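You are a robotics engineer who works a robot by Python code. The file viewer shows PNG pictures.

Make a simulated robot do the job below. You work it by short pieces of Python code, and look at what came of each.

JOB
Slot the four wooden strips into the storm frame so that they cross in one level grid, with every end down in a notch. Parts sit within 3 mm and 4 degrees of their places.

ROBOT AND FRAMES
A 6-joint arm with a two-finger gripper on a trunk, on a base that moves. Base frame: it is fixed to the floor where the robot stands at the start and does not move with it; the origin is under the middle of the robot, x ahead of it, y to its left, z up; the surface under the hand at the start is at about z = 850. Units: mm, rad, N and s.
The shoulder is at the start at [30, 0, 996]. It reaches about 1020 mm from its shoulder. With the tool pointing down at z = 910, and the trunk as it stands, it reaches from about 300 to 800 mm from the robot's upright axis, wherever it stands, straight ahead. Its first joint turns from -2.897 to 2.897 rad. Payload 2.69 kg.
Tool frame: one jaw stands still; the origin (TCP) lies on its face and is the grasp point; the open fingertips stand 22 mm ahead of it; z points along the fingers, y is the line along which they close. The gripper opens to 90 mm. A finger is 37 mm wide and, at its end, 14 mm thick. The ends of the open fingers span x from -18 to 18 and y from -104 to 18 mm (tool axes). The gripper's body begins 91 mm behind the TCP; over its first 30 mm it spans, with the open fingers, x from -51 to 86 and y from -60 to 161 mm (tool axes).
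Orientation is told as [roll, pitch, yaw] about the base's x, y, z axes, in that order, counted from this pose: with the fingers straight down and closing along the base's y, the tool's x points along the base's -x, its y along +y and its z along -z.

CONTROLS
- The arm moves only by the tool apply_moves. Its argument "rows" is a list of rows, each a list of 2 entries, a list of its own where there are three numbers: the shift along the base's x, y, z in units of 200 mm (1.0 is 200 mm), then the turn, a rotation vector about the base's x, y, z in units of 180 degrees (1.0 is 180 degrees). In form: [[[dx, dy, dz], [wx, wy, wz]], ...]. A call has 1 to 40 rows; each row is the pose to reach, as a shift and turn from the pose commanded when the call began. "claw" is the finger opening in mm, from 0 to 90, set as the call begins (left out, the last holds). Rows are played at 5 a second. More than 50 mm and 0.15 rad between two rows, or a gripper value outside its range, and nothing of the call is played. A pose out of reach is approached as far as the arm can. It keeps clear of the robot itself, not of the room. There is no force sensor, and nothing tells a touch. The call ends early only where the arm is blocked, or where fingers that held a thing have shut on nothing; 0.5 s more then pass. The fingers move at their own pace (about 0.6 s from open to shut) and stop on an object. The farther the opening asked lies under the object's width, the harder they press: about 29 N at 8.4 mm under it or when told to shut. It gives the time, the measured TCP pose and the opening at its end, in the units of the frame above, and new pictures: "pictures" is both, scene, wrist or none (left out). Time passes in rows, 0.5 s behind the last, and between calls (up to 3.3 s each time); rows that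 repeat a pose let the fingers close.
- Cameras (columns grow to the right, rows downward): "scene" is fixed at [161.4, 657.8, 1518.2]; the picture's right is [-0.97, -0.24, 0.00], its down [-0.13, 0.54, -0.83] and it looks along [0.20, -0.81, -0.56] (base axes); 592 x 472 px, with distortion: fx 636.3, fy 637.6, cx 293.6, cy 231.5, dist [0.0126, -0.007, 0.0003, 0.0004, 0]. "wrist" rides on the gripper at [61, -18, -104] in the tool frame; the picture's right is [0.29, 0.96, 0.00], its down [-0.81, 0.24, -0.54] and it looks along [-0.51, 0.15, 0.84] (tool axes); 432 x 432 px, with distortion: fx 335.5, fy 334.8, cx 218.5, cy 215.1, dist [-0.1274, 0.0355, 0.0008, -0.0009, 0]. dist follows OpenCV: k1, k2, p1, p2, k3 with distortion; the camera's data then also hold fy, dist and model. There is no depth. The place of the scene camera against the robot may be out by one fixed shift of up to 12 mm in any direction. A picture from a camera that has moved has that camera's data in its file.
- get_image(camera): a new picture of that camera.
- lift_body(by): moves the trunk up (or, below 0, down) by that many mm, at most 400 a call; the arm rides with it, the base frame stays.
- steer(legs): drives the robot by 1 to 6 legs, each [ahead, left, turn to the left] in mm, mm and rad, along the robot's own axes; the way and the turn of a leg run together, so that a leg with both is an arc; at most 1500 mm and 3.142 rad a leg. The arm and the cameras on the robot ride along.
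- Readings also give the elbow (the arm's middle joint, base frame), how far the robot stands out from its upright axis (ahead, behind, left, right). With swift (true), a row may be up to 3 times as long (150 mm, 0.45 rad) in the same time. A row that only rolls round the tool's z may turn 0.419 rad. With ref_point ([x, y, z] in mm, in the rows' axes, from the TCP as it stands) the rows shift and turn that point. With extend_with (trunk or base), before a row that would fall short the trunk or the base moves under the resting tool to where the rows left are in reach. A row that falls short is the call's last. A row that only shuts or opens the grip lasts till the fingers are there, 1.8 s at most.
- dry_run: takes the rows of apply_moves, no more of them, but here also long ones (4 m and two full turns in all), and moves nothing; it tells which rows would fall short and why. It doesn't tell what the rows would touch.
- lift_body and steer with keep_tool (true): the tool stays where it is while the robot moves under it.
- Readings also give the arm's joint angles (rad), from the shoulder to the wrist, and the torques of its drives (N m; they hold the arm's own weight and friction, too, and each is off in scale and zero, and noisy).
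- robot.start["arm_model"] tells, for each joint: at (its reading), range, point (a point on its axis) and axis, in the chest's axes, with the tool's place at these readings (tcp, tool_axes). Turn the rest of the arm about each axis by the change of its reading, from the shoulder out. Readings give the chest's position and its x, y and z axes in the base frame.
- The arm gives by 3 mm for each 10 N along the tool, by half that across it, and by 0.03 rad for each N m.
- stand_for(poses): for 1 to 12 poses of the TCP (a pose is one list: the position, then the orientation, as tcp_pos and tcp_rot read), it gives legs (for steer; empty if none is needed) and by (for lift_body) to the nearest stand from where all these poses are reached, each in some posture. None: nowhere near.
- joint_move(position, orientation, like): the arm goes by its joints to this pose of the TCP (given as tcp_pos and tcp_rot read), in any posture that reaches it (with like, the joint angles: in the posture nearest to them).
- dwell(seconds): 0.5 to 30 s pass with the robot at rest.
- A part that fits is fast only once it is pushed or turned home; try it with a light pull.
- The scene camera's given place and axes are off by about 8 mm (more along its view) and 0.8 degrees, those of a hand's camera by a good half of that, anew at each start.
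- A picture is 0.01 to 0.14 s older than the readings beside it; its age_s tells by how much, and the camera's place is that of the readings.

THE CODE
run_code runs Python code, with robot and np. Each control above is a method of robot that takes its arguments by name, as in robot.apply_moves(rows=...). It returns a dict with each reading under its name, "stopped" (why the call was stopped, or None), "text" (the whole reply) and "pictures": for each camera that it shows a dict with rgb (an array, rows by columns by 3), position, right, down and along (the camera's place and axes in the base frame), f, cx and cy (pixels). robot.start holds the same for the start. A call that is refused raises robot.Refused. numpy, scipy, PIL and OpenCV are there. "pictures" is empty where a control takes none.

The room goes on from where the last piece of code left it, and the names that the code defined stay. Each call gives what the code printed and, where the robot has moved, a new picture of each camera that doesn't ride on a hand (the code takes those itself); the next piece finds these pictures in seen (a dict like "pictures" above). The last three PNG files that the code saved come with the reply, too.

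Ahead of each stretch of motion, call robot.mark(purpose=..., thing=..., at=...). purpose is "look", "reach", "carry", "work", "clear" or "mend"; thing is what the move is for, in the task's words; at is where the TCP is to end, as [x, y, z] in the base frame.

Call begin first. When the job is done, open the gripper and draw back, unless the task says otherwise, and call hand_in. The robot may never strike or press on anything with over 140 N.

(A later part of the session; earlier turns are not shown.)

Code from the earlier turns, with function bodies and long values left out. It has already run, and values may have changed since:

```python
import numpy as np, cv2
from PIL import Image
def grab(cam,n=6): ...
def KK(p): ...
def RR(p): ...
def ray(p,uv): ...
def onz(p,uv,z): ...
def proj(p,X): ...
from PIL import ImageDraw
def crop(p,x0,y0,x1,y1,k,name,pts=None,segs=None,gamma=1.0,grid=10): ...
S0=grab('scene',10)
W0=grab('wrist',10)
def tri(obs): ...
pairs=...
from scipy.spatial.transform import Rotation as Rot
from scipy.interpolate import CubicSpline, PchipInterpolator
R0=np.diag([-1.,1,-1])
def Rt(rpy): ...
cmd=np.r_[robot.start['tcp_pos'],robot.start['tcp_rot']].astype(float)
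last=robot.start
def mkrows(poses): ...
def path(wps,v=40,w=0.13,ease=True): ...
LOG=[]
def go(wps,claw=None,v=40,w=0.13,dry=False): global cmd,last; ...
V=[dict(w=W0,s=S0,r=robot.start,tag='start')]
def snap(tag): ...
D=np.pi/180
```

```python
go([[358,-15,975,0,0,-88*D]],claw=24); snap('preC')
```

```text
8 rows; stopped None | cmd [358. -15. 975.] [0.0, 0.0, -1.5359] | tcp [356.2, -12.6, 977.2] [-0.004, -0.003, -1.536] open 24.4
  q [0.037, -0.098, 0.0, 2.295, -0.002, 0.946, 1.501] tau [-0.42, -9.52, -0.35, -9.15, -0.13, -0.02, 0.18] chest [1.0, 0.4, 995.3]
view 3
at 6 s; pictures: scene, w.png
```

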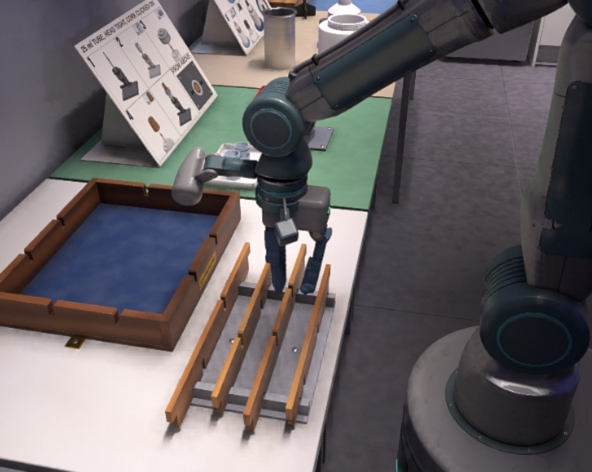

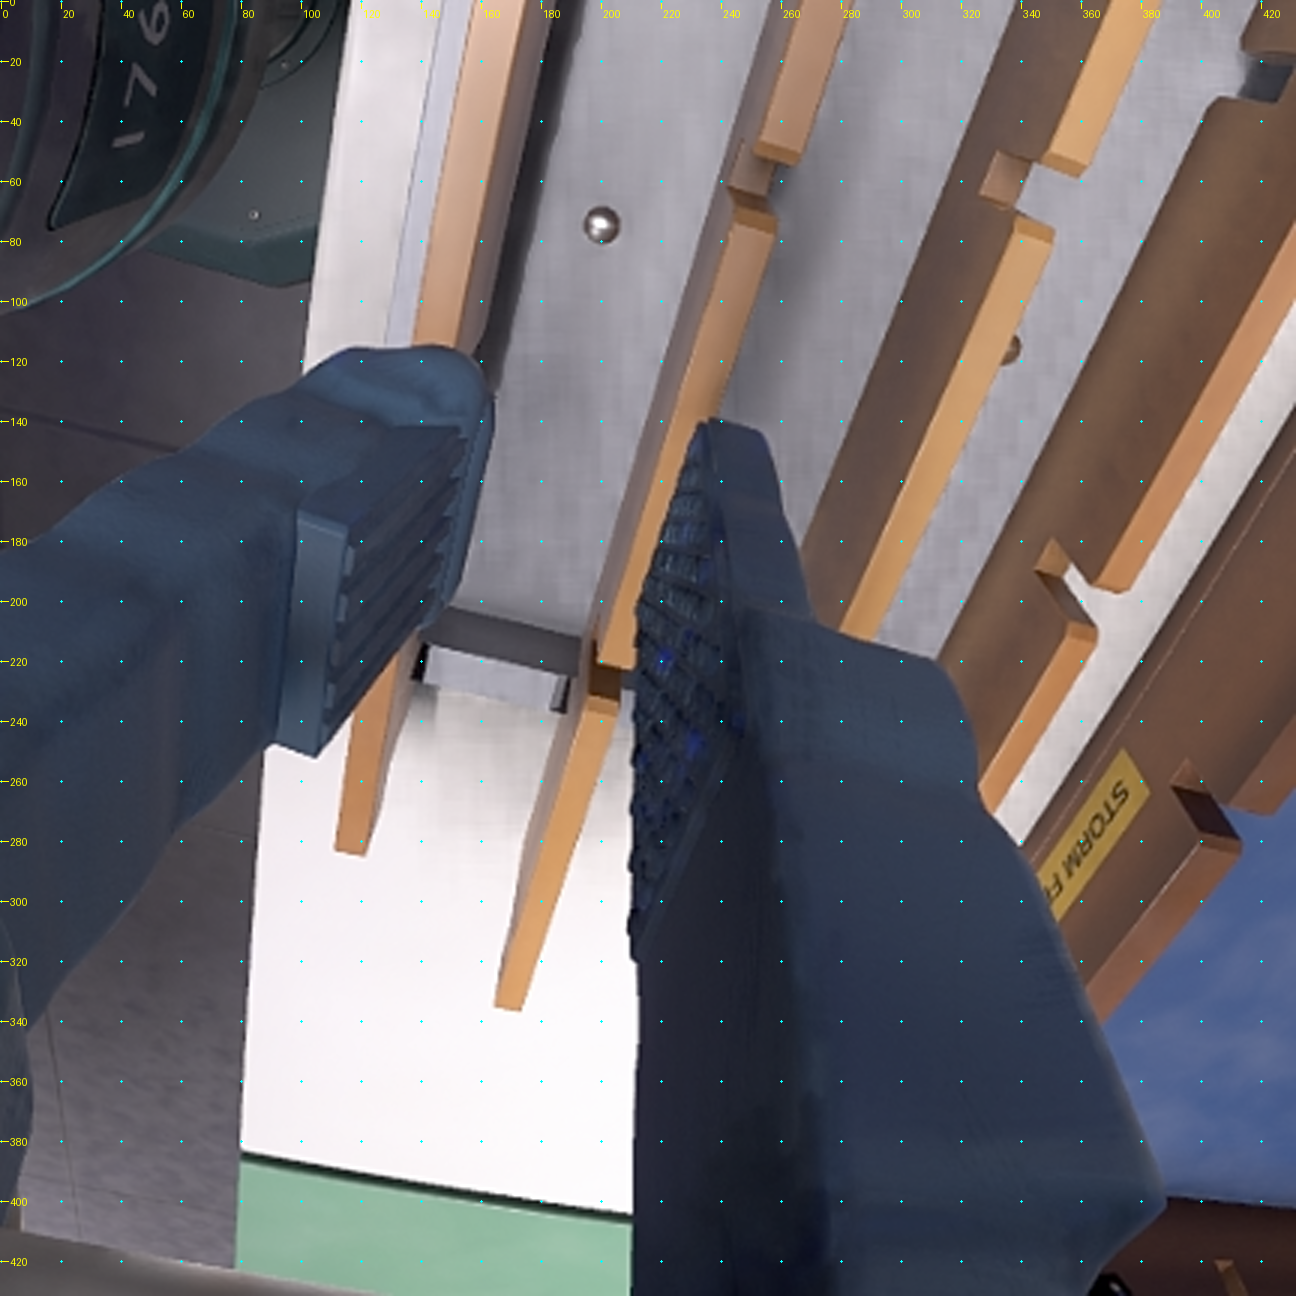

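```python
from scipy.optimize import least_squares
from scipy.ndimage import map_coordinates, gaussian_filter
P=dict(fx=512,fy=-320,fz=910,fa=.035,Lx=300,Ly=370,tw=15,H=58,a1=78,a2=183,b1=150,b2=255,nw=9.5,nd=20,nc=2,ncz=3,
       t=8,h=40,tl=16,th=20,sw=9.5,sd=20,sc=2,scz=3,LL=370,LS=300,fl=50)
for n,(x,y) in dict(A=(448,0),B=(400,0),C=(352,-20),D=(302,-5)).items():
    P.update({n+'x':x,n+'y':y,n+'z':900,n+'a':np.pi/2+.035,n+'r':0,n+'p':0})
P.update(As1=-35,As2=70,Bs1=-72,Bs2=33,Cs1=-70,Cs2=35,Ds1=-33,Ds2=72)
for c in 'sw':
    for i in range(6): P[f'{c}c{i}']=0.
UP=dict(A=(1,0),B=(0,1),C=(1,1),D=(0,0))
def Rz(a): c,s=np.cos(a),np.sin(a); return np.array([[c,-s,0],[s,c,0],[0,0,1.]])
def FW(P,u,v,z=0): return np.array([P['fx'],P['fy'],P['fz']])+Rz(P['fa'])@np.array([u,v,z],float)
def spose(P,n): return np.array([P[n+'x'],P[n+'y'],P[n+'z']]),Rot.from_euler('xyz',[P[n+'r'],P[n+'p'],P[n+'a']]).as_matrix()
def SW(P,n,s,t=0,z=0): o,R=spose(P,n); return o+R@np.array([s,t,z],float)
def slen(P,n): return P['LL'] if n[0] in 'AC' else P['LS']
def cam(P,kind,i):
    p=V[i][kind]; q={k:p[k] for k in ('f','fy','cx','cy','dist','rgb')}
    if '_R' not in p: p['_R']=RR(p)
    R=p['_R']; d=np.array([P[f'{kind}c{j}'] for j in range(6)])
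    if kind=='w': d=d+np.array([P.get(f'v{i}_{j}',0) for j in range(6)])
    q['position']=p['position']+d[:3]@R; R2=Rot.from_rotvec(d[3:]).as_matrix()@R
    q['right'],q['down'],q['along']=R2; return q
pt={'n-t':lambda P:FW(P,0,0),'n-b':lambda P:FW(P,0,0,-P['H']),'n+t':lambda P:FW(P,0,P['Ly']),'n+b':lambda P:FW(P,0,P['Ly'],-P['H']),
'f-t':lambda P:FW(P,P['Lx'],0),'f+t':lambda P:FW(P,P['Lx'],P['Ly']),'n-i':lambda P:FW(P,P['tw'],P['tw']),'n+i':lambda P:FW(P,P['tw'],P['Ly']-P['tw'])}
for n in 'ABCD':
    pt[n+'-']=lambda P,n=n:SW(P,n,-slen(P,n)/2); pt[n+'+']=lambda P,n=n:SW(P,n,slen(P,n)/2)
    for j in (1,2): pt[n+str(j)]=lambda P,n=n,j=j:SW(P,n,P[f'{n}s{j}']) if UP[n][j-1] else SW(P,n,P[f'{n}s{j}'],P['t']/2,-P['h'])
for j in '12':
    pt['a'+j+'-']=lambda P,j=j:FW(P,P['a'+j],P['tw']/2); pt['a'+j+'+']=lambda P,j=j:FW(P,P['a'+j],P['Ly']-P['tw']/2)
    pt['b'+j+'n']=lambda P,j=j:FW(P,P['tw']/2,P['b'+j]); pt['b'+j+'f']=lambda P,j=j:FW(P,P['Lx']-P['tw']/2,P['b'+j])
t3=lambda d:{k:((a+.5)/3-.5,(b+.5)/3-.5) for k,(a,b) in d.items()}
OB={('s',0):{'n-t':(238.7,192.5),'n-b':(240.3,219),'n+t':(167.3,321.3),'n+b':(172.3,351.2),'f-t':(92,177.5),'n+i':(162,313.5),'A-':(247,241.8),'A1':(221,297.3),'A+':(167.8,411.5),'B-':(269.8,257),'B2':(238.6,334),'B+':(213.7,396.5),'C-':(303.7,243.3),'C1':(289.5,286.3),'C2':(273.5,332.5),'C+':(246,414.4),'D-':(327.8,263.7),'D+':(288.4,408.6),
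 'a1-':(198.3,190),'a2-':(146.2,185),'a1+':(118.3,311),'a2+':(52,302),'b1n':(211.5,236),'b2n':(190,272.5),'b1f':(57,217.5),'b2f':(25,251.5),'D1':(317.5,333.5),'D2':(304,386.5),'A2':(204,370),'B1':(261.5,310)},
('w',0):{'n-t':(156.8,260.5),'n-b':(162.2,234.2),'n+t':(399.6,302.5),'n+b':(384.4,276.2),'f-t':(134.8,380.8),'C-':(293.6,180.7),'D-':(350,152),'B-':(316.7,222),'C1':(379.5,200.7),'D1':(416.5,156.5),'B1':(360.5,211.5),'A2':(423,254.3)},
('w',1):t3({'n-t':(337,790),'n-b':(366,709),'n+t':(1177,771),'n+b':(1127,694),'f-t':(440,1160),'n-i':(371,813),'n+i':(1139,796),'C-':(637,445),'D-':(782,303),'C1':(961,439),'C2':(1240,438),'B2':(1236,553),'A1':(1042,660)}),
('w',2):t3({'n-t':(329,972),'n-b':(359,880),'n+t':(1160,652),'n+b':(1099,571),'f+t':(1271,1076),'n-i':(373,986),'n+i':(1132,695),'C-':(364,583),'D-':(395,392),'B-':(558,629),'A-':(546,760),'C1':(667,428),'C2':(988,268),'B2':(1075,388),'A1':(915,607)}),
('w',3):t3({'C-':(508,1009),'D-':(350,853),'C1':(605,690),'C2':(767,184),'B2':(1052,198),'A1':(1096,610)})}
def prior(P,keys):
    r=[]
    for k in keys:
        if k[:2] in('sc','wc') and k[2:].isdigit(): r.append(P[k]/((8 if k[0]=='s' else 3.5) if int(k[2])<3 else (.012 if k[0]=='s' else .007)))
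        elif k[0]=='v': r.append(P[k]/(SV[0] if int(k[-1])<3 else SV[1]))
        elif k in PRI: r.append((P[k]-PRI[k][0])/PRI[k][1])
    return np.array(r)
SV=[.5,.0015]; PRI={}
def solve(fun,keys,loss='soft_l1'):
    for k in keys: P.setdefault(k,0.)
    def f(x):
        Q=dict(P); Q.update(zip(keys,x)); return np.r_[fun(Q),prior(Q,keys)]
    s=least_squares(f,[P[k] for k in keys],x_scale='jac',loss=loss,max_nfev=25); P.update(zip(keys,map(float,s.x)))
    s.sd=dict(zip(keys,np.sqrt(np.abs(np.diag(np.linalg.pinv(s.jac.T@s.jac,rcond=1e-16)))))); return s
def fpts(Q): return np.concatenate([(proj(cam(Q,*k),[pt[n](Q) for n in o])-np.array(list(o.values()))).ravel() for k,o in OB.items()])/.5
ck=[f'{c}c{i}' for c in 'sw' for i in range(6)]
vk=lambda ii:[f'v{i}_{j}' for i in ii for j in range(6)]
keys='fx fy fz fa Lx Ly tw H a1 a2 b1 b2 LL LS h'.split()+[n+c for n in 'ABCD' for c in ('x','y','z','a','s1','s2')]+ck+vk(range(4))
s=solve(fpts,keys); print('rms px',np.sqrt(np.mean(fpts(P)**2))*.5)
def show(s,ks=None): print('  '.join(f"{k}={P[k]:.4f}±{s.sd[k]:.4f}" if s.sd[k]<.02 and abs(P[k])<7 else f"{k}={P[k]:.2f}±{s.sd[k]:.2f}" for k in (ks or s.sd)))
show(s)
```

```text
rms px 0.34727422403158753
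fx=529.96±1.42  fy=-317.46±1.17  fz=908.57±4.33  fa=0.0410±0.0058  Lx=300.09±1.75  Ly=367.20±1.70  tw=13.92±0.31  H=58.63±0.58  a1=78.11±0.83  a2=183.51±1.26  b1=148.22±1.59  b2=252.67±1.50  LL=366.42±1.93  LS=298.91±1.67  h=45.84±0.69  Ax=459.07±1.27  Ay=12.09±1.24  Az=903.55±4.30  Aa=1.6133±0.0062  As1=-36.64±0.72  As2=68.29±0.99  Bx=411.55±1.24  By=10.33±1.18  Bz=903.45±4.29  Ba=1.6136±0.0061  Bs1=-71.08±0.99  Bs2=34.36±0.65  Cx=365.17±1.23  Cy=-6.26±1.21  Cz=903.56±4.26  Ca=1.6145±0.0058  Cs1=-69.16±0.81  Cs2=36.60±0.63  Dx=315.66±1.42  Dy=6.80±1.37  Dz=904.10±4.25  Da=1.6141±0.0061  Ds1=-36.16±0.88  Ds2=70.05±1.14  sc0=-7.90±5.26  sc1=1.25±3.98  sc2=-2.36±4.95  sc3=0.0010±0.0023  sc4=0.0106±0.0051  sc5=-0.0035±0.0039  wc0=0.36±1.53  wc1=2.97±2.58  wc2=1.61±3.29  wc3=0.0063±0.0025  wc4=-0.0010±0.0033  wc5=-0.0098±0.0049  v0_0=0.33±0.59  v0_1=0.23±0.52  v0_2=0.02±0.46  v0_3=0.0008±0.0014  v0_4=-0.0006±0.0014  v0_5=-0.0011±0.0014  v1_0=-0.33±0.55  v1_1=0.15±0.46  v1_2=0.07±0.44  v1_3=0.0004±0.0013  v1_4=0.0007±0.0013  v1_5=0.0002±0.0012  v2_0=-0.17±0.47  v2_1=-0.40±0.57  v2_2=-0.76±0.65  v2_3=-0.0010±0.0015  v2_4=0.0010±0.0014  v2_5=-0.0002±0.0012  v3_0=0.17±0.52  v3_1=-0.11±0.49  v3_2=0.08±0.48  v3_3=-0.0002±0.0015  v3_4=-0.0013±0.0021  v3_5=0.0006±0.0015
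at 6 s; pictures: none, as the robot has not moved
```

```python
def notch(c,w,d,ch,cz,z0,sg):  # along +s; sg=-1 cuts downward from z0
    return [(c-w/2-ch,z0),(c-w/2,z0+sg*cz),(c-w/2,z0+sg*d),(c+w/2,z0+sg*d),(c+w/2,z0+sg*cz),(c+w/2+ch,z0)]
def prism(P,n):
    if n[0]=='F':
        lng=n in('Fn','Ff'); L=P['Ly'] if lng else P['Lx']; e=0 if lng else P['tw']
        pr=[(e,0)]
        for k in (('b1','b2') if lng else ('a1','a2')): pr+=notch(P[k],P['nw'],P['nd'],P['nc'],P['ncz'],0,-1)
        pr+=[(L-e,0),(L-e,-P['H']),(e,-P['H'])]
        o={'Fn':(P['tw']/2,0),'Ff':(P['Lx']-P['tw']/2,0),'F-':(0,P['tw']/2),'F+':(0,P['Ly']-P['tw']/2)}[n]
        return FW(P,*o),Rz(P['fa']+(np.pi/2 if lng else 0)),np.array(pr),P['tw']
    b=n[0]; L=slen(P,n)/2; pr=[(-L,0)]
    for j in (1,2):
        if UP[b][j-1]: pr+=notch(P[f'{b}s{j}'],P['sw'],P['sd'],P['sc'],P['scz'],0,-1)
    pr+=[(L,0),(L,-P['th']),(L-P['tl'],-P['th']),(L-P['tl'],-P['h']+P['ecz']),(L-P['tl']-P['ec'],-P['h'])]
    for j in (2,1):
        if not UP[b][j-1]: pr+=notch(P[f'{b}s{j}'],P['sw'],P['sd'],P['sc'],P['scz'],-P['h'],1)[::-1]
    pr+=[(-L+P['tl']+P['ec'],-P['h']),(-L+P['tl'],-P['h']+P['ecz']),(-L+P['tl'],-P['th']),(-L,-P['th'])]
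    return *spose(P,n),np.array(pr),P['t']
def verts(pz):
    o,R,pr,t=pz; m=len(pr)
    return np.r_[np.c_[pr[:,0],np.full(m,-t/2),pr[:,1]],np.c_[pr[:,0],np.full(m,t/2),pr[:,1]]]@R.T+o
def edges(m): return [(i,(i+1)%m) for i in range(m)]+[(m+i,m+(i+1)%m) for i in range(m)]+[(i,m+i) for i in range(m)]
def inpoly(q,pr):
    a=pr[None];b=np.roll(pr,-1,0)[None];x=q[:,0:1];y=q[:,1:2]
    with np.errstate(all='ignore'):
        c=((a[...,1]>y)!=(b[...,1]>y))&(x<(b[...,0]-a[...,0])*(y-a[...,1])/(b[...,1]-a[...,1])+a[...,0])
    return c.sum(1)%2==1
def hidden(X,C,pzs):
    hid=np.zeros(len(X),bool); d=C-X; d/=np.linalg.norm(d,axis=1,keepdims=True)
    for o,R,pr,t in pzs:
        x=(X-o)@R; e=d@R
        with np.errstate(all='ignore'):
            for sg in(-1,1):
                l=(sg*t/2-x[:,1])/e[:,1]; q=(x+l[:,None]*e)[:,[0,2]]; hid|=(l>.05)&inpoly(q,pr)
            for a,b in zip(pr,np.roll(pr,-1,0)):
                g=b-a; nn=np.array([-g[1],g[0]]); l=((a-x[:,[0,2]])@nn)/(e[:,[0,2]]@nn); q=x+l[:,None]*e
                u=(q[:,[0,2]]-a)@g/(g@g); hid|=(l>.05)&(u>=0)&(u<=1)&(abs(q[:,1])<=t/2)
    return hid
FR=['Fn','Ff','F-','F+']
FING=np.array([(205,432),(205,320),(207,200),(230,136),(258,138),(275,204),(316,216),(329,245),(330,264),(345,285),(393,400),(393,432)])
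def robmask(c,kind):
    a=gaussian_filter(c['rgb'].astype(float),(1,1,0))
    if kind=='w':
        m=((a[...,2]>a[...,0]+8)&(a[...,2]<100)&(a[...,0]<62))
        m=cv2.morphologyEx(m.astype(np.uint8),cv2.MORPH_OPEN,np.ones((7,7))); m=cv2.dilate(m,np.ones((9,9)))
        cv2.fillPoly(m,[FING.astype(np.int32)],1)
    else:
        m=np.zeros(a.shape[:2],np.uint8)
    return m
def measure(kind,i,names,rng=2.5,step=2.,occl=(),polys=(),mind=2.6):
    c=cam(P,kind,i); pzs={n:prism(P,n) for n in list(names)+list(occl)}; Hh,Ww=c['rgb'].shape[:2]
    m=robmask(c,kind)
    for pl in polys: cv2.fillPoly(m,[np.array(pl,np.int32)],1)
    rec=[];X=[];Dn=[];eid=[];k=0
    for n in pzs:
        vs=verts(pzs[n])
        for a,b in edges(len(vs)//2):
            L=np.linalg.norm(vs[b]-vs[a]); k+=1
            if L<.3: continue
            uu=np.linspace(0,1,41); Y=vs[a]+uu[:,None]*(vs[b]-vs[a]); cc=(Y-c['position'])@RR(c).T
            okk=(cc[:,2]>20)&(np.hypot(cc[:,0],cc[:,1])<1.15*cc[:,2]); q=proj(c,Y)
            sl=np.r_[0,np.cumsum(np.linalg.norm(np.diff(q,axis=0),axis=1)*(okk[1:]&okk[:-1])+1e-9)]
            if sl[-1]<.5: continue
            ns=max(1,int(sl[-1]/1.0))
            for u in np.interp((np.arange(ns)+.5)/ns*sl[-1],sl,uu): rec.append((n,a,b,u));X.append(vs[a]+u*(vs[b]-vs[a]));Dn.append((vs[b]-vs[a])/L);eid.append(k)
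    X=np.array(X);Dn=np.array(Dn);eid=np.array(eid)
    floor=(FW(P,0,P['Ly']/2),Rz(P['fa']),np.array([(1,-P['fl']),(P['Lx']-1,-P['fl']),(P['Lx']-1,-P['H']-1),(1,-P['H']-1)]),P['Ly']-2)
    vis=~hidden(X,c['position'],list(pzs.values())+[floor]); uv=proj(c,X)
    vis&=(uv[:,0]>4)&(uv[:,0]<Ww-5)&(uv[:,1]>4)&(uv[:,1]<Hh-5)
    idx=np.where(vis)[0]; idx=idx[m[uv[idx,1].astype(int),uv[idx,0].astype(int)]==0]; allv=uv[idx]
    from scipy.spatial import cKDTree
    nb=cKDTree(uv[idx]).query_ball_point(uv[idx],mind)
    idx=np.array([j for j,l in zip(idx,nb) if (eid[idx[l]]==eid[j]).all() and rec[j][0] in names],int)
    tg=proj(c,X[idx]+.1*Dn[idx])-uv[idx]; tg/=np.linalg.norm(tg,axis=1,keepdims=True); nr=np.c_[-tg[:,1],tg[:,0]]
    o=np.arange(-rng-1.5,rng+1.51,.1); img=c['rgb'].astype(float)
    pp=uv[idx][:,None,:]+o[None,:,None]*nr[:,None,:]
    pf=np.stack([map_coordinates(gaussian_filter(img[...,ch],.6),[pp[...,1],pp[...,0]],order=3,mode='nearest') for ch in range(3)],-1)
    g=np.linalg.norm(np.gradient(pf,.1,axis=1),axis=2); out=[]
    for j in range(len(idx)):
        gg=g[j]; pk=[q for q in range(15,len(o)-15) if gg[q]>=gg[q-1] and gg[q]>gg[q+1] and gg[q]>9]
        if not pk: continue
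        q=max(pk,key=lambda q:gg[q]*np.exp(-.5*(o[q]/rng*1.5)**2))
        oo=o[q]+.1*.5*(gg[q-1]-gg[q+1])/(gg[q-1]-2*gg[q]+gg[q+1])
        out.append((*rec[idx[j]],uv[idx[j]]+oo*nr[j],nr[j],eid[idx[j]]))
    M={'key':(kind,i),'all':allv,'g':{}}
    for n in names:
        oo=[r for r in out if r[0]==n]
        if not oo: continue
        a,b,u,q,nn,e=[np.array([r[k] for r in oo]) for k in range(1,7)]
        cnt=np.array([(e==x).sum() for x in e]); M['g'][n]=(a,b,u,q,nn,1/np.sqrt(1+cnt/8))
    return M
def fedge(Q,Ms,raw=False):
    vc={};r=[]
    for M in Ms:
        c=cam(Q,*M['key'])
        for n,(a,b,u,q,nn,w) in M['g'].items():
            if n not in vc: vc[n]=verts(prism(Q,n))
            vs=vc[n]; X=vs[a]+u[:,None]*(vs[b]-vs[a]); p0=proj(c,X)
            e=((p0-q)*nn).sum(1)
            r.append(e if raw else np.sign(e)*np.sqrt(np.log1p((e/.35)**2))*w*1.6)
    return np.concatenate(r)
def overlay(M,name,box=None,k=3):
    c=cam(P,*M['key']); Hh,Ww=c['rgb'].shape[:2]; box=box or (0,0,Ww,Hh)
    crop(c,*box,k,name,gamma=.8,grid=0); im=Image.open(name); d=ImageDraw.Draw(im)
    for u,v in M['all']:
        X,Y=(u-box[0]+.5)*k-.5,(v-box[1]+.5)*k-.5; d.point((round(X),round(Y)),fill=(0,255,0)); d.point((round(X)+1,round(Y)),fill=(0,160,0))
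    im.save(name)
P.update(ec=2,ecz=3,sd=23,th=20,nd=24,tl=15)
shape='Lx Ly tw H a1 a2 b1 b2 LL LS h t nw nd nc ncz tl th sw sd sc scz ec ecz'.split()+[n+c for n in 'ABCD' for c in ('s1','s2')]
keys='fx fy fz fa'.split()+shape+[n+c for n in 'ABCD' for c in 'xyzar']+ck+vk(range(4))
PRI.update({n+'r':(0,.03) for n in 'ABCD'}); PRI.update(nc=(2,1.5),ncz=(3,2),sc=(2,1.5),scz=(3,2),ec=(2,2),ecz=(3,3))
import time;t0=time.time()
for rng in (3.5,2.5,1.5):
    Ms=[measure(k,i,FR+list('ABCD'),rng) for k,i in [('s',0),('w',0),('w',1),('w',2),('w',3)]]
    s=solve(lambda Q:fedge(Q,Ms),keys,'linear'); e=fedge(P,Ms,True); print(len(e),np.median(abs(e)),time.time()-t0)
show(s)
overlay(Ms[0],'a.png',(0,165,345,440),4);overlay(Ms[3],'b.png');overlay(Ms[4],'c.png')
```

```text
14012 0.09741594765872981 12.75611162185669
13746 0.09380294608041725 15.061939716339111
13677 0.09302768896881126 17.541001319885254
fx=529.25±0.80  fy=-320.14±0.68  fz=907.52±3.37  fa=0.0428±0.0036  Lx=300.03±0.93  Ly=368.49±1.10  tw=13.85±0.05  H=58.77±0.20  a1=79.65±0.27  a2=185.40±0.59  b1=147.77±0.46  b2=253.08±0.76  LL=367.35±1.14  LS=300.07±0.97  h=49.64±0.23  t=7.83±0.03  nw=9.09±0.15  nd=20.81±0.16  nc=2.30±0.10  ncz=2.55±0.13  tl=14.01±0.12  th=19.37±0.17  sw=9.09±0.06  sd=25.61±0.14  sc=2.36±0.03  scz=2.65±0.13  ec=2.10±1.95  ecz=4.13±2.95  As1=-36.92±0.20  As2=68.81±0.28  Bs1=-71.03±0.34  Bs2=34.62±0.22  Cs1=-68.87±0.28  Cs2=36.80±0.21  Ds1=-35.74±0.40  Ds2=13068.66±0.00  Ax=458.10±0.79  Ay=10.99±0.74  Az=903.60±3.37  Aa=1.6136±0.0036  Ar=-0.0058±0.0023  Bx=410.43±0.80  By=9.11±0.77  Bz=903.59±3.37  Ba=1.6138±0.0036  Br=-0.0033±0.0018  Cx=364.43±0.80  Cy=-7.97±0.80  Cz=903.49±3.37  Ca=1.6153±0.0036  Cr=-0.0009±0.0012  Dx=314.87±0.90  Dy=5.17±0.92  Dz=903.76±3.36  Da=1.6152±0.0036  Dr=0.0045±0.0013  sc0=-7.55±3.18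  sc1=1.70±2.82  sc2=-1.17±3.28  sc3=0.0003±0.0004  sc4=0.0099±0.0030  sc5=-0.0018±0.0020  wc0=-0.93±1.01  wc1=3.14±1.91  wc2=1.53±2.73  wc3=0.0048±0.0008  wc4=-0.0007±0.0021  wc5=-0.0076±0.0031  v0_0=0.75±0.42  v0_1=0.44±0.39  v0_2=-0.10±0.37  v0_3=-0.0018±0.0008  v0_4=0.0005±0.0009  v0_5=-0.0016±0.0008  v1_0=-1.38±0.35  v1_1=-0.04±0.33  v1_2=0.47±0.29  v1_3=-0.0002±0.0008  v1_4=-0.0009±0.0008  v1_5=0.0002±0.0008  v2_0=0.60±0.34  v2_1=-0.47±0.34  v2_2=-0.83±0.30  v2_3=-0.0003±0.0008  v2_4=0.0036±0.0008  v2_5=-0.0005±0.0008  v3_0=0.01±0.46  v3_1=0.14±0.44  v3_2=0.49±0.43  v3_3=0.0025±0.0009  v3_4=-0.0032±0.0009  v3_5=0.0015±0.0008
at 6 s; pictures: a.png, b.png, c.png
```

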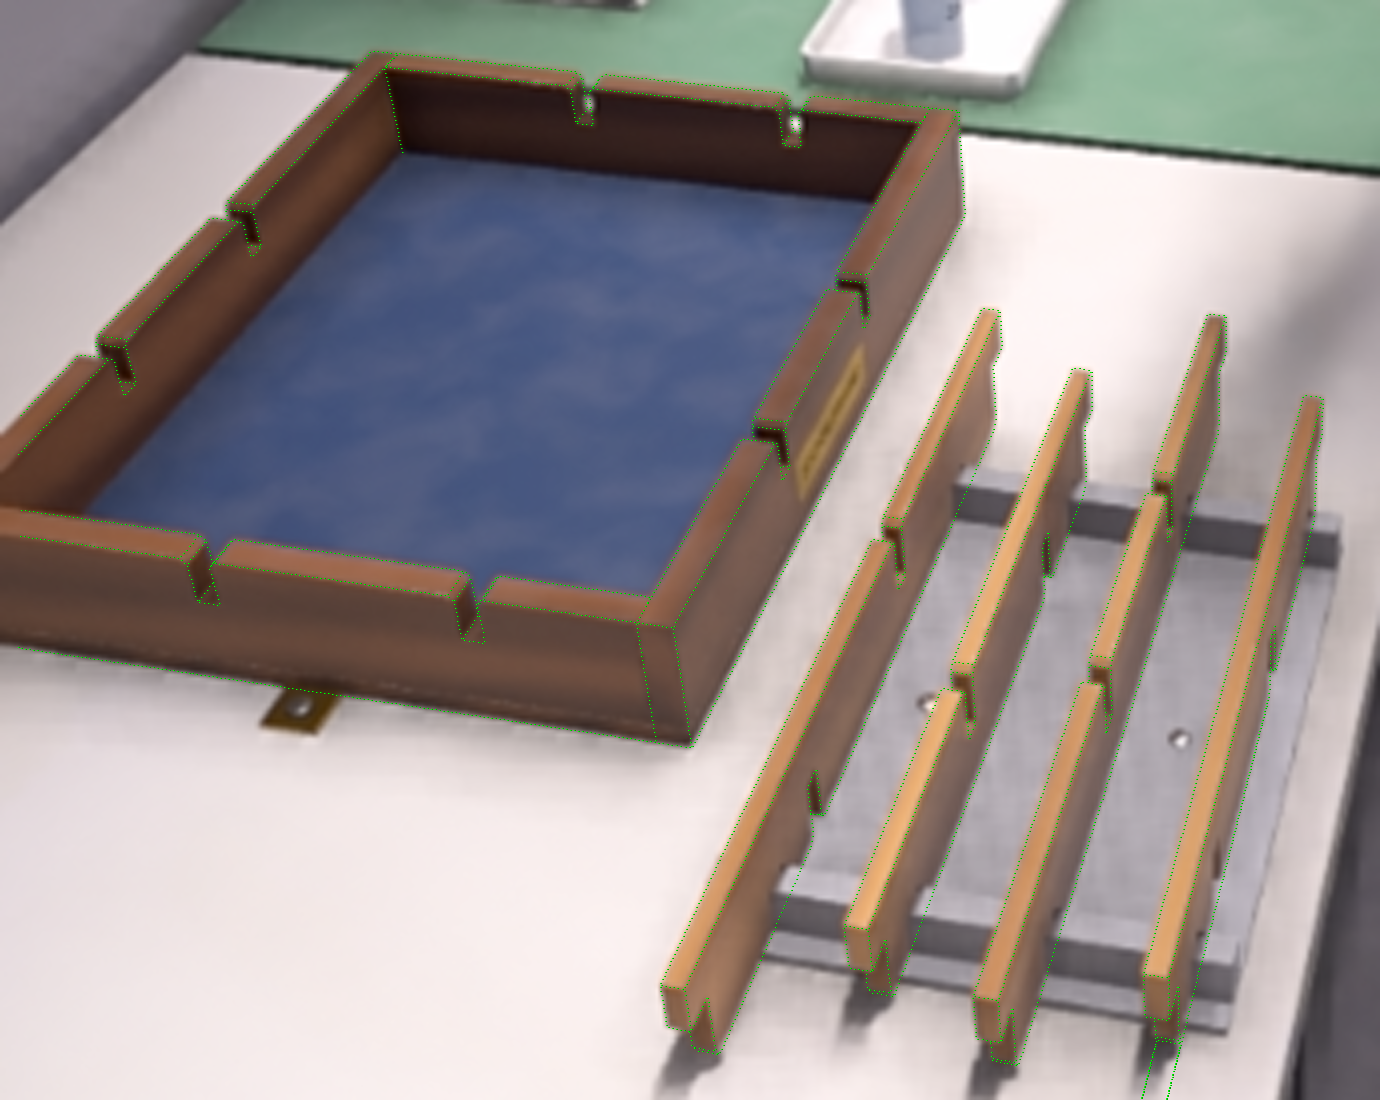

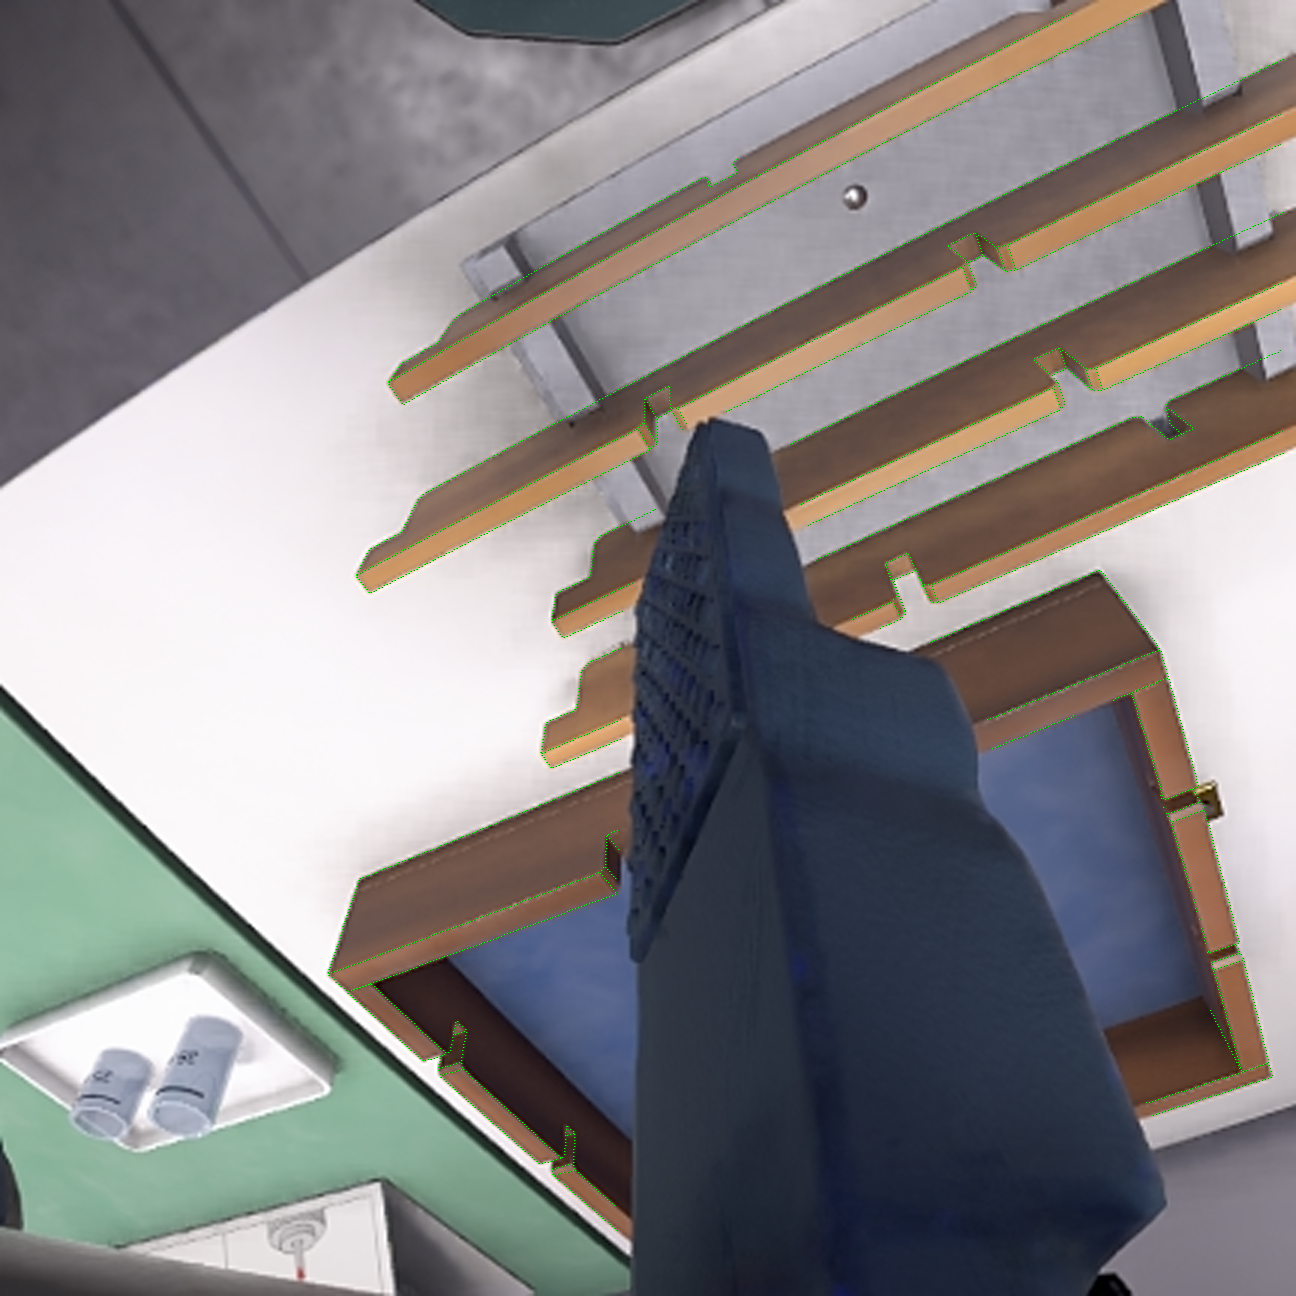

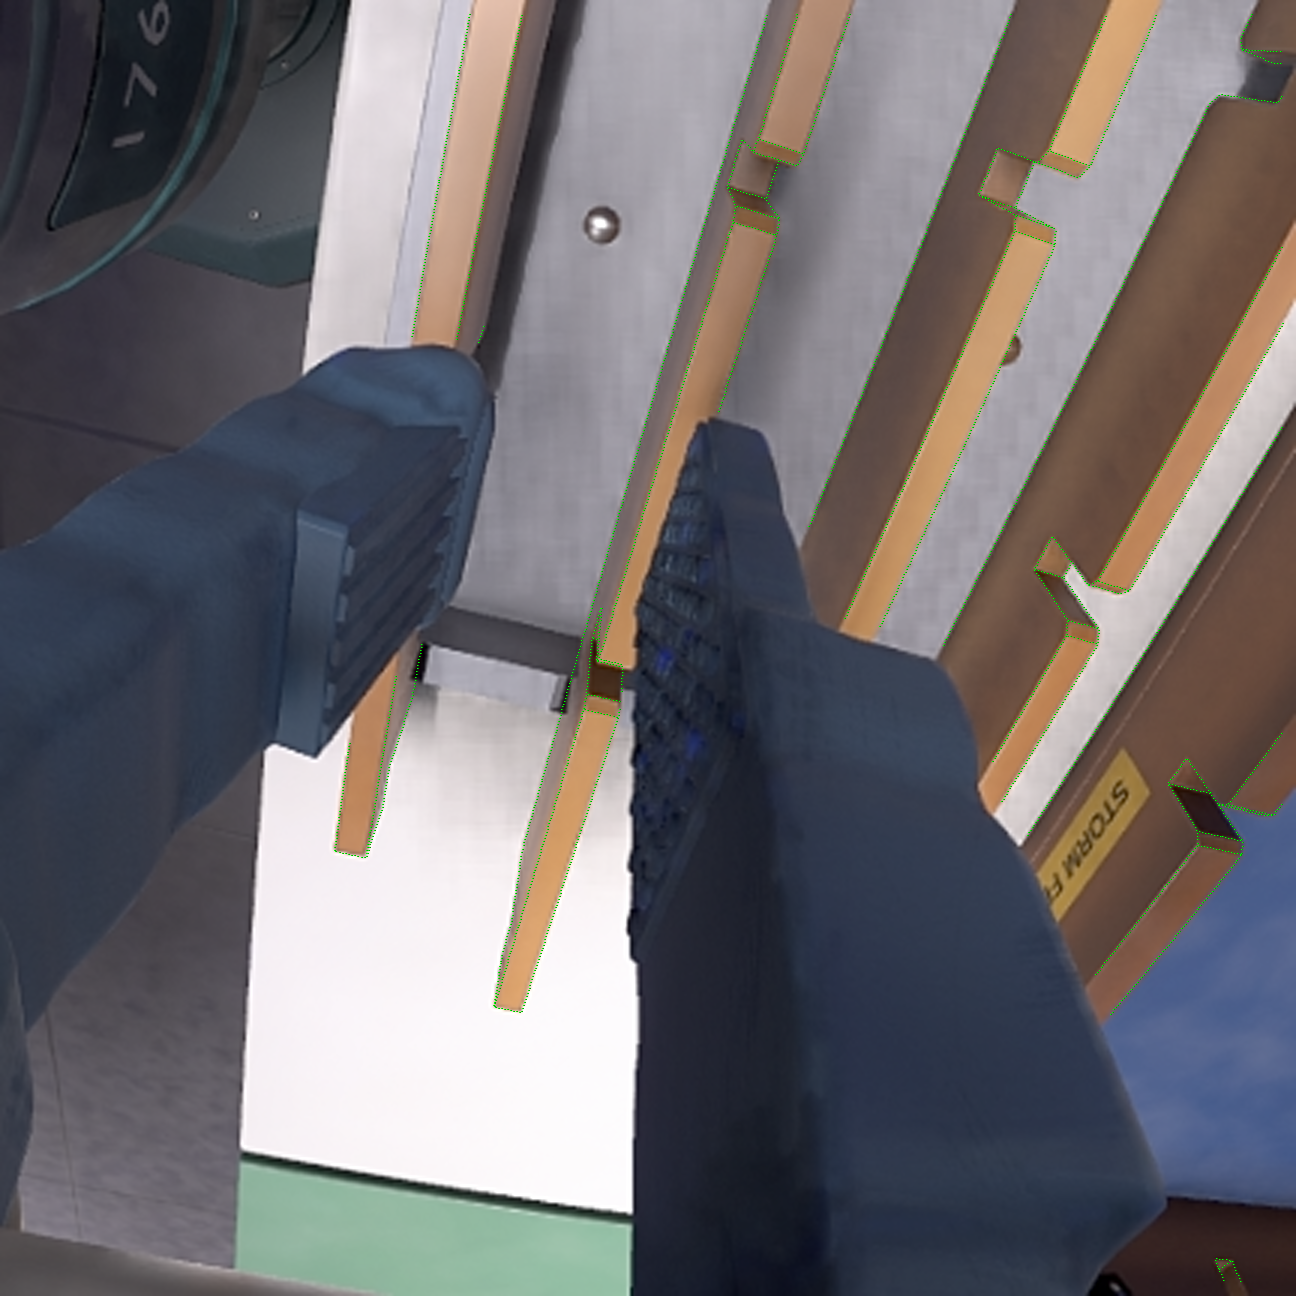

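```python
P['Ds2']=70; PRI['Ds2']=(70,.5); PRI['Ds1']=(-35.5,1)
# nominal camera in the tool frame
RcT=np.mean([RR(v['w'])@Rt(v['r']['tcp_rot']) for v in V],0); u,_,vt=np.linalg.svd(RcT); RcT=u@vt; pcT=np.array([61,-18,-104.])
print(np.round(RcT,4).tolist())
def camT(P):
    q={k:W0[k] for k in ('f','fy','cx','cy','dist')}; d=np.array([P[f'wc{j}'] for j in range(6)])
    q['position']=pcT+d[:3]@RcT; q['right'],q['down'],q['along']=Rot.from_rotvec(d[3:]).as_matrix()@RcT; return q
def tool(P,i):
    c=cam(P,'w',i); t=camT(P); R=RR(c).T@RR(t); return c['position']-R@t['position'],R
def rpy(R): return Rot.from_matrix(R@R0).as_euler('xyz')
def rep(ii):
    for i in ii:
        o,R=tool(P,i); c=V[i].get('cmd',np.r_[robot.start['tcp_pos'],robot.start['tcp_rot']]); r=V[i]['r']
        print(i,V[i]['tag'],'fit-cmd',o-c[:3],(rpy(R)-c[3:])*1000,' read-cmd',r['tcp_pos']-c[:3],(r['tcp_rot']-c[3:])*1000)
rep(range(4))
f3=lambda l:(np.array(l)+.5)/3-.5
for Q in (P,{f'wc{j}':0 for j in range(6)}):
    c=camT(Q); print(c['position'])
    for y,l in ((0,[(703,420),(738,720),(637,960),(637,605)]),(-24.4,[(465,430),(348,522),(320,755),(447,600)])):
        d=ray(c,f3(l)); print(c['position']+d*((y-c['position'][1])/d[:,1])[:,None])
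crop(V[3]['s'],245,195,355,305,10,'a.png',gamma=.6,pts=proj(cam(P,'s',0),[tool(P,3)[0]+tool(P,3)[1]@np.array(x) for x in ([0,0,0],[0,0,22],[0,-24.4,0])]))
crop(V[2]['s'],285,115,395,225,10,'b.png',gamma=.6,pts=proj(cam(P,'s',0),[tool(P,2)[0]+tool(P,2)[1]@np.array(x) for x in ([0,0,0],[0,0,22])]))
```

```text
[[0.2868, 0.958, -0.0003], [-0.809, 0.242, -0.5357], [-0.5131, 0.1539, 0.8444]]
0 start fit-cmd [1.1 1.6 0.4] [0.1 0.1 0. ]  read-cmd [0. 0. 0.] [0. 0. 0.]
1 in1 fit-cmd [0.  3.5 1.2] [ 0.4 -0.8 -0.2]  read-cmd [-1.6  3.5  1.4] [ 0.  -1.   0.8]
2 in2 fit-cmd [0.7 3.6 2.3] [-5.8 -4.  -0.3]  read-cmd [0.7 2.1 2. ] [-3. -3.  1.]
3 preC fit-cmd [-0.8  3.3  2.1] [-1.4 -2.3  1.9]  read-cmd [-1.8  2.4  2.2] [-4.  -3.  -0.1]
[  57.4  -17.9 -104.4]
[[ 18.5   0.   12.8]
 [ 17.9   0.  -47.2]
 [ -8.6   0.  -47.4]
 [-11.2   0.   16.9]]
[[ 25.2 -24.4 -26. ]
 [ 38.4 -24.4 -69.9]
 [ 25.8 -24.4 -69. ]
 [ -5.1 -24.4  -3.6]]
[  61.  -18. -104.]
[[ 21.4   0.   17.1]
 [ 21.3   0.  -45.9]
 [ -4.9   0.  -46.6]
 [ -8.7   0.   20.4]]
[[ 30.8 -24.4 -29.9]
 [ 42.6 -24.4 -70.5]
 [ 30.1 -24.4 -69.2]
 [  1.7 -24.4  -7.8]]
at 6 s; pictures: a.png, b.png
```

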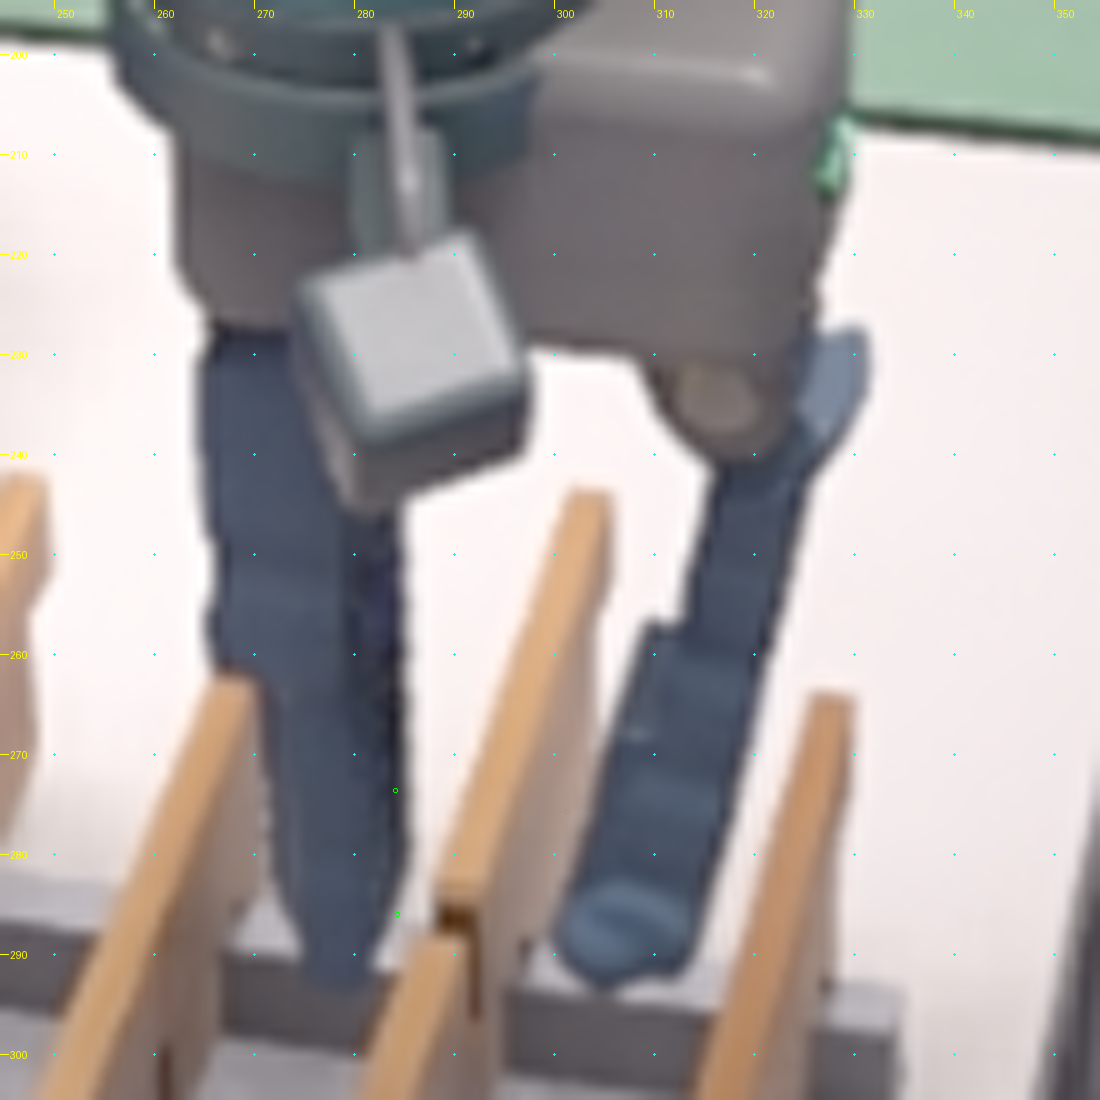

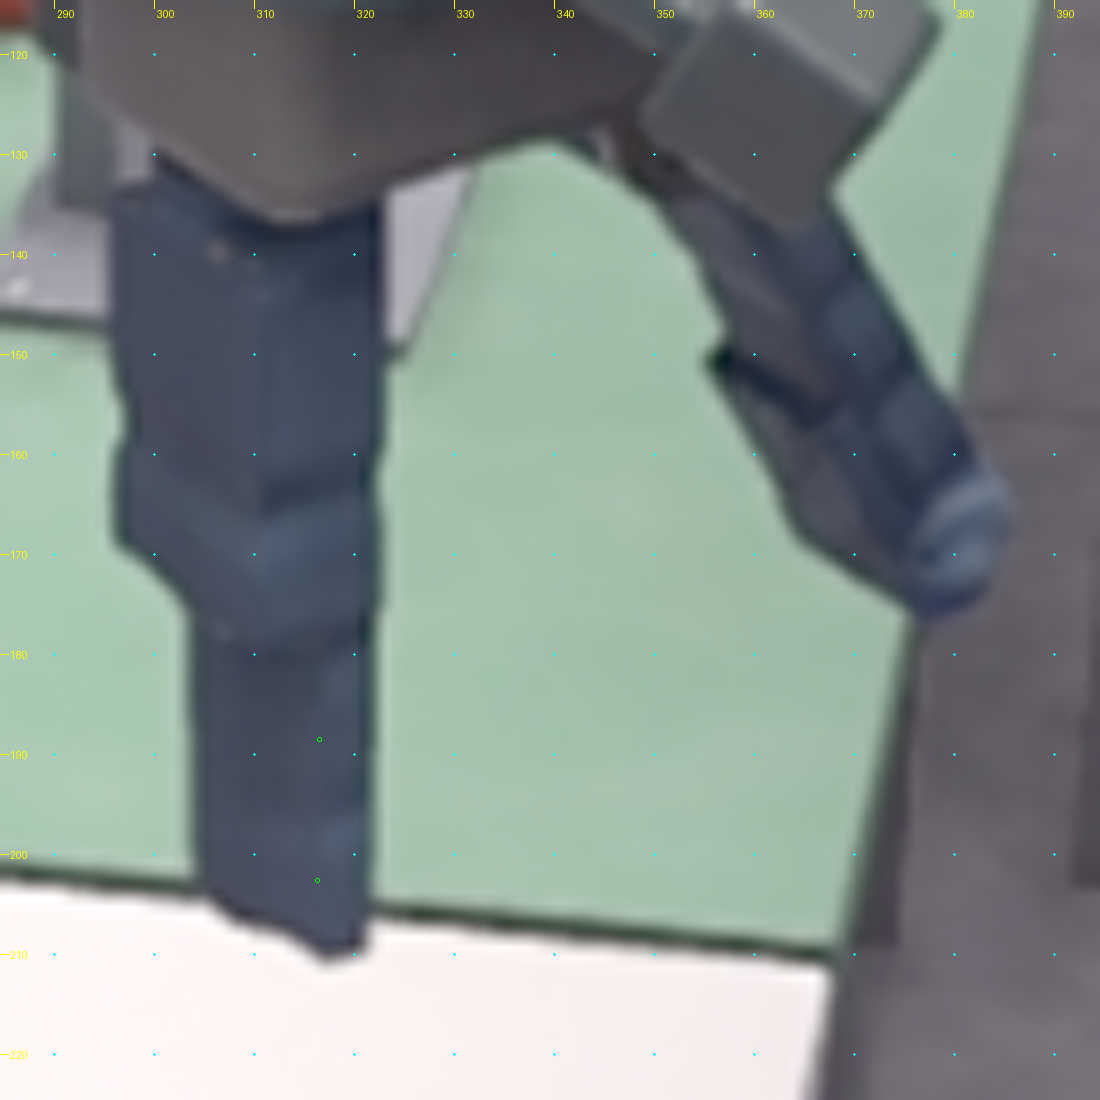

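```python
def grasp_pose(n,s,yawsign,gap,depth=13):
    yaw=P[n+'a']-(np.pi if yawsign<0 else 0); ty=np.array([-np.sin(yaw),np.cos(yaw),0])
    return np.r_[SW(P,n,s,0,-depth)+ty*(4+gap),0,0,yaw]
off=np.array([-.8,3.3,2.1,-.002,-.002,.001])
g=grasp_pose('C',-3,-1,2.5); print(g)
robot.mark(purpose='reach',thing='long wooden strip with two top slots',at=g[:3].tolist())
go([g-off+[1,0,48,0,0,0],g-off],claw=19,v=25); snap('atC')
```

```text
[371.1 -10.7 890.5   0.    0.   -1.5]
6 rows; stopped None | cmd [371.9 -14.  888.4] [0.002, 0.002, -1.5273] | tcp [371.0, -12.0, 888.4] [0.002, -0.001, -1.53] open 18.2
  q [0.033, 0.089, 0.0, 2.384, 0.002, 0.663, 1.494] tau [0.03, -13.45, -0.39, -7.37, -0.02, -0.03, 0.12] chest [2.1, -1.1, 995.5]
view 4
at 7 s; pictures: scene, w.png
```

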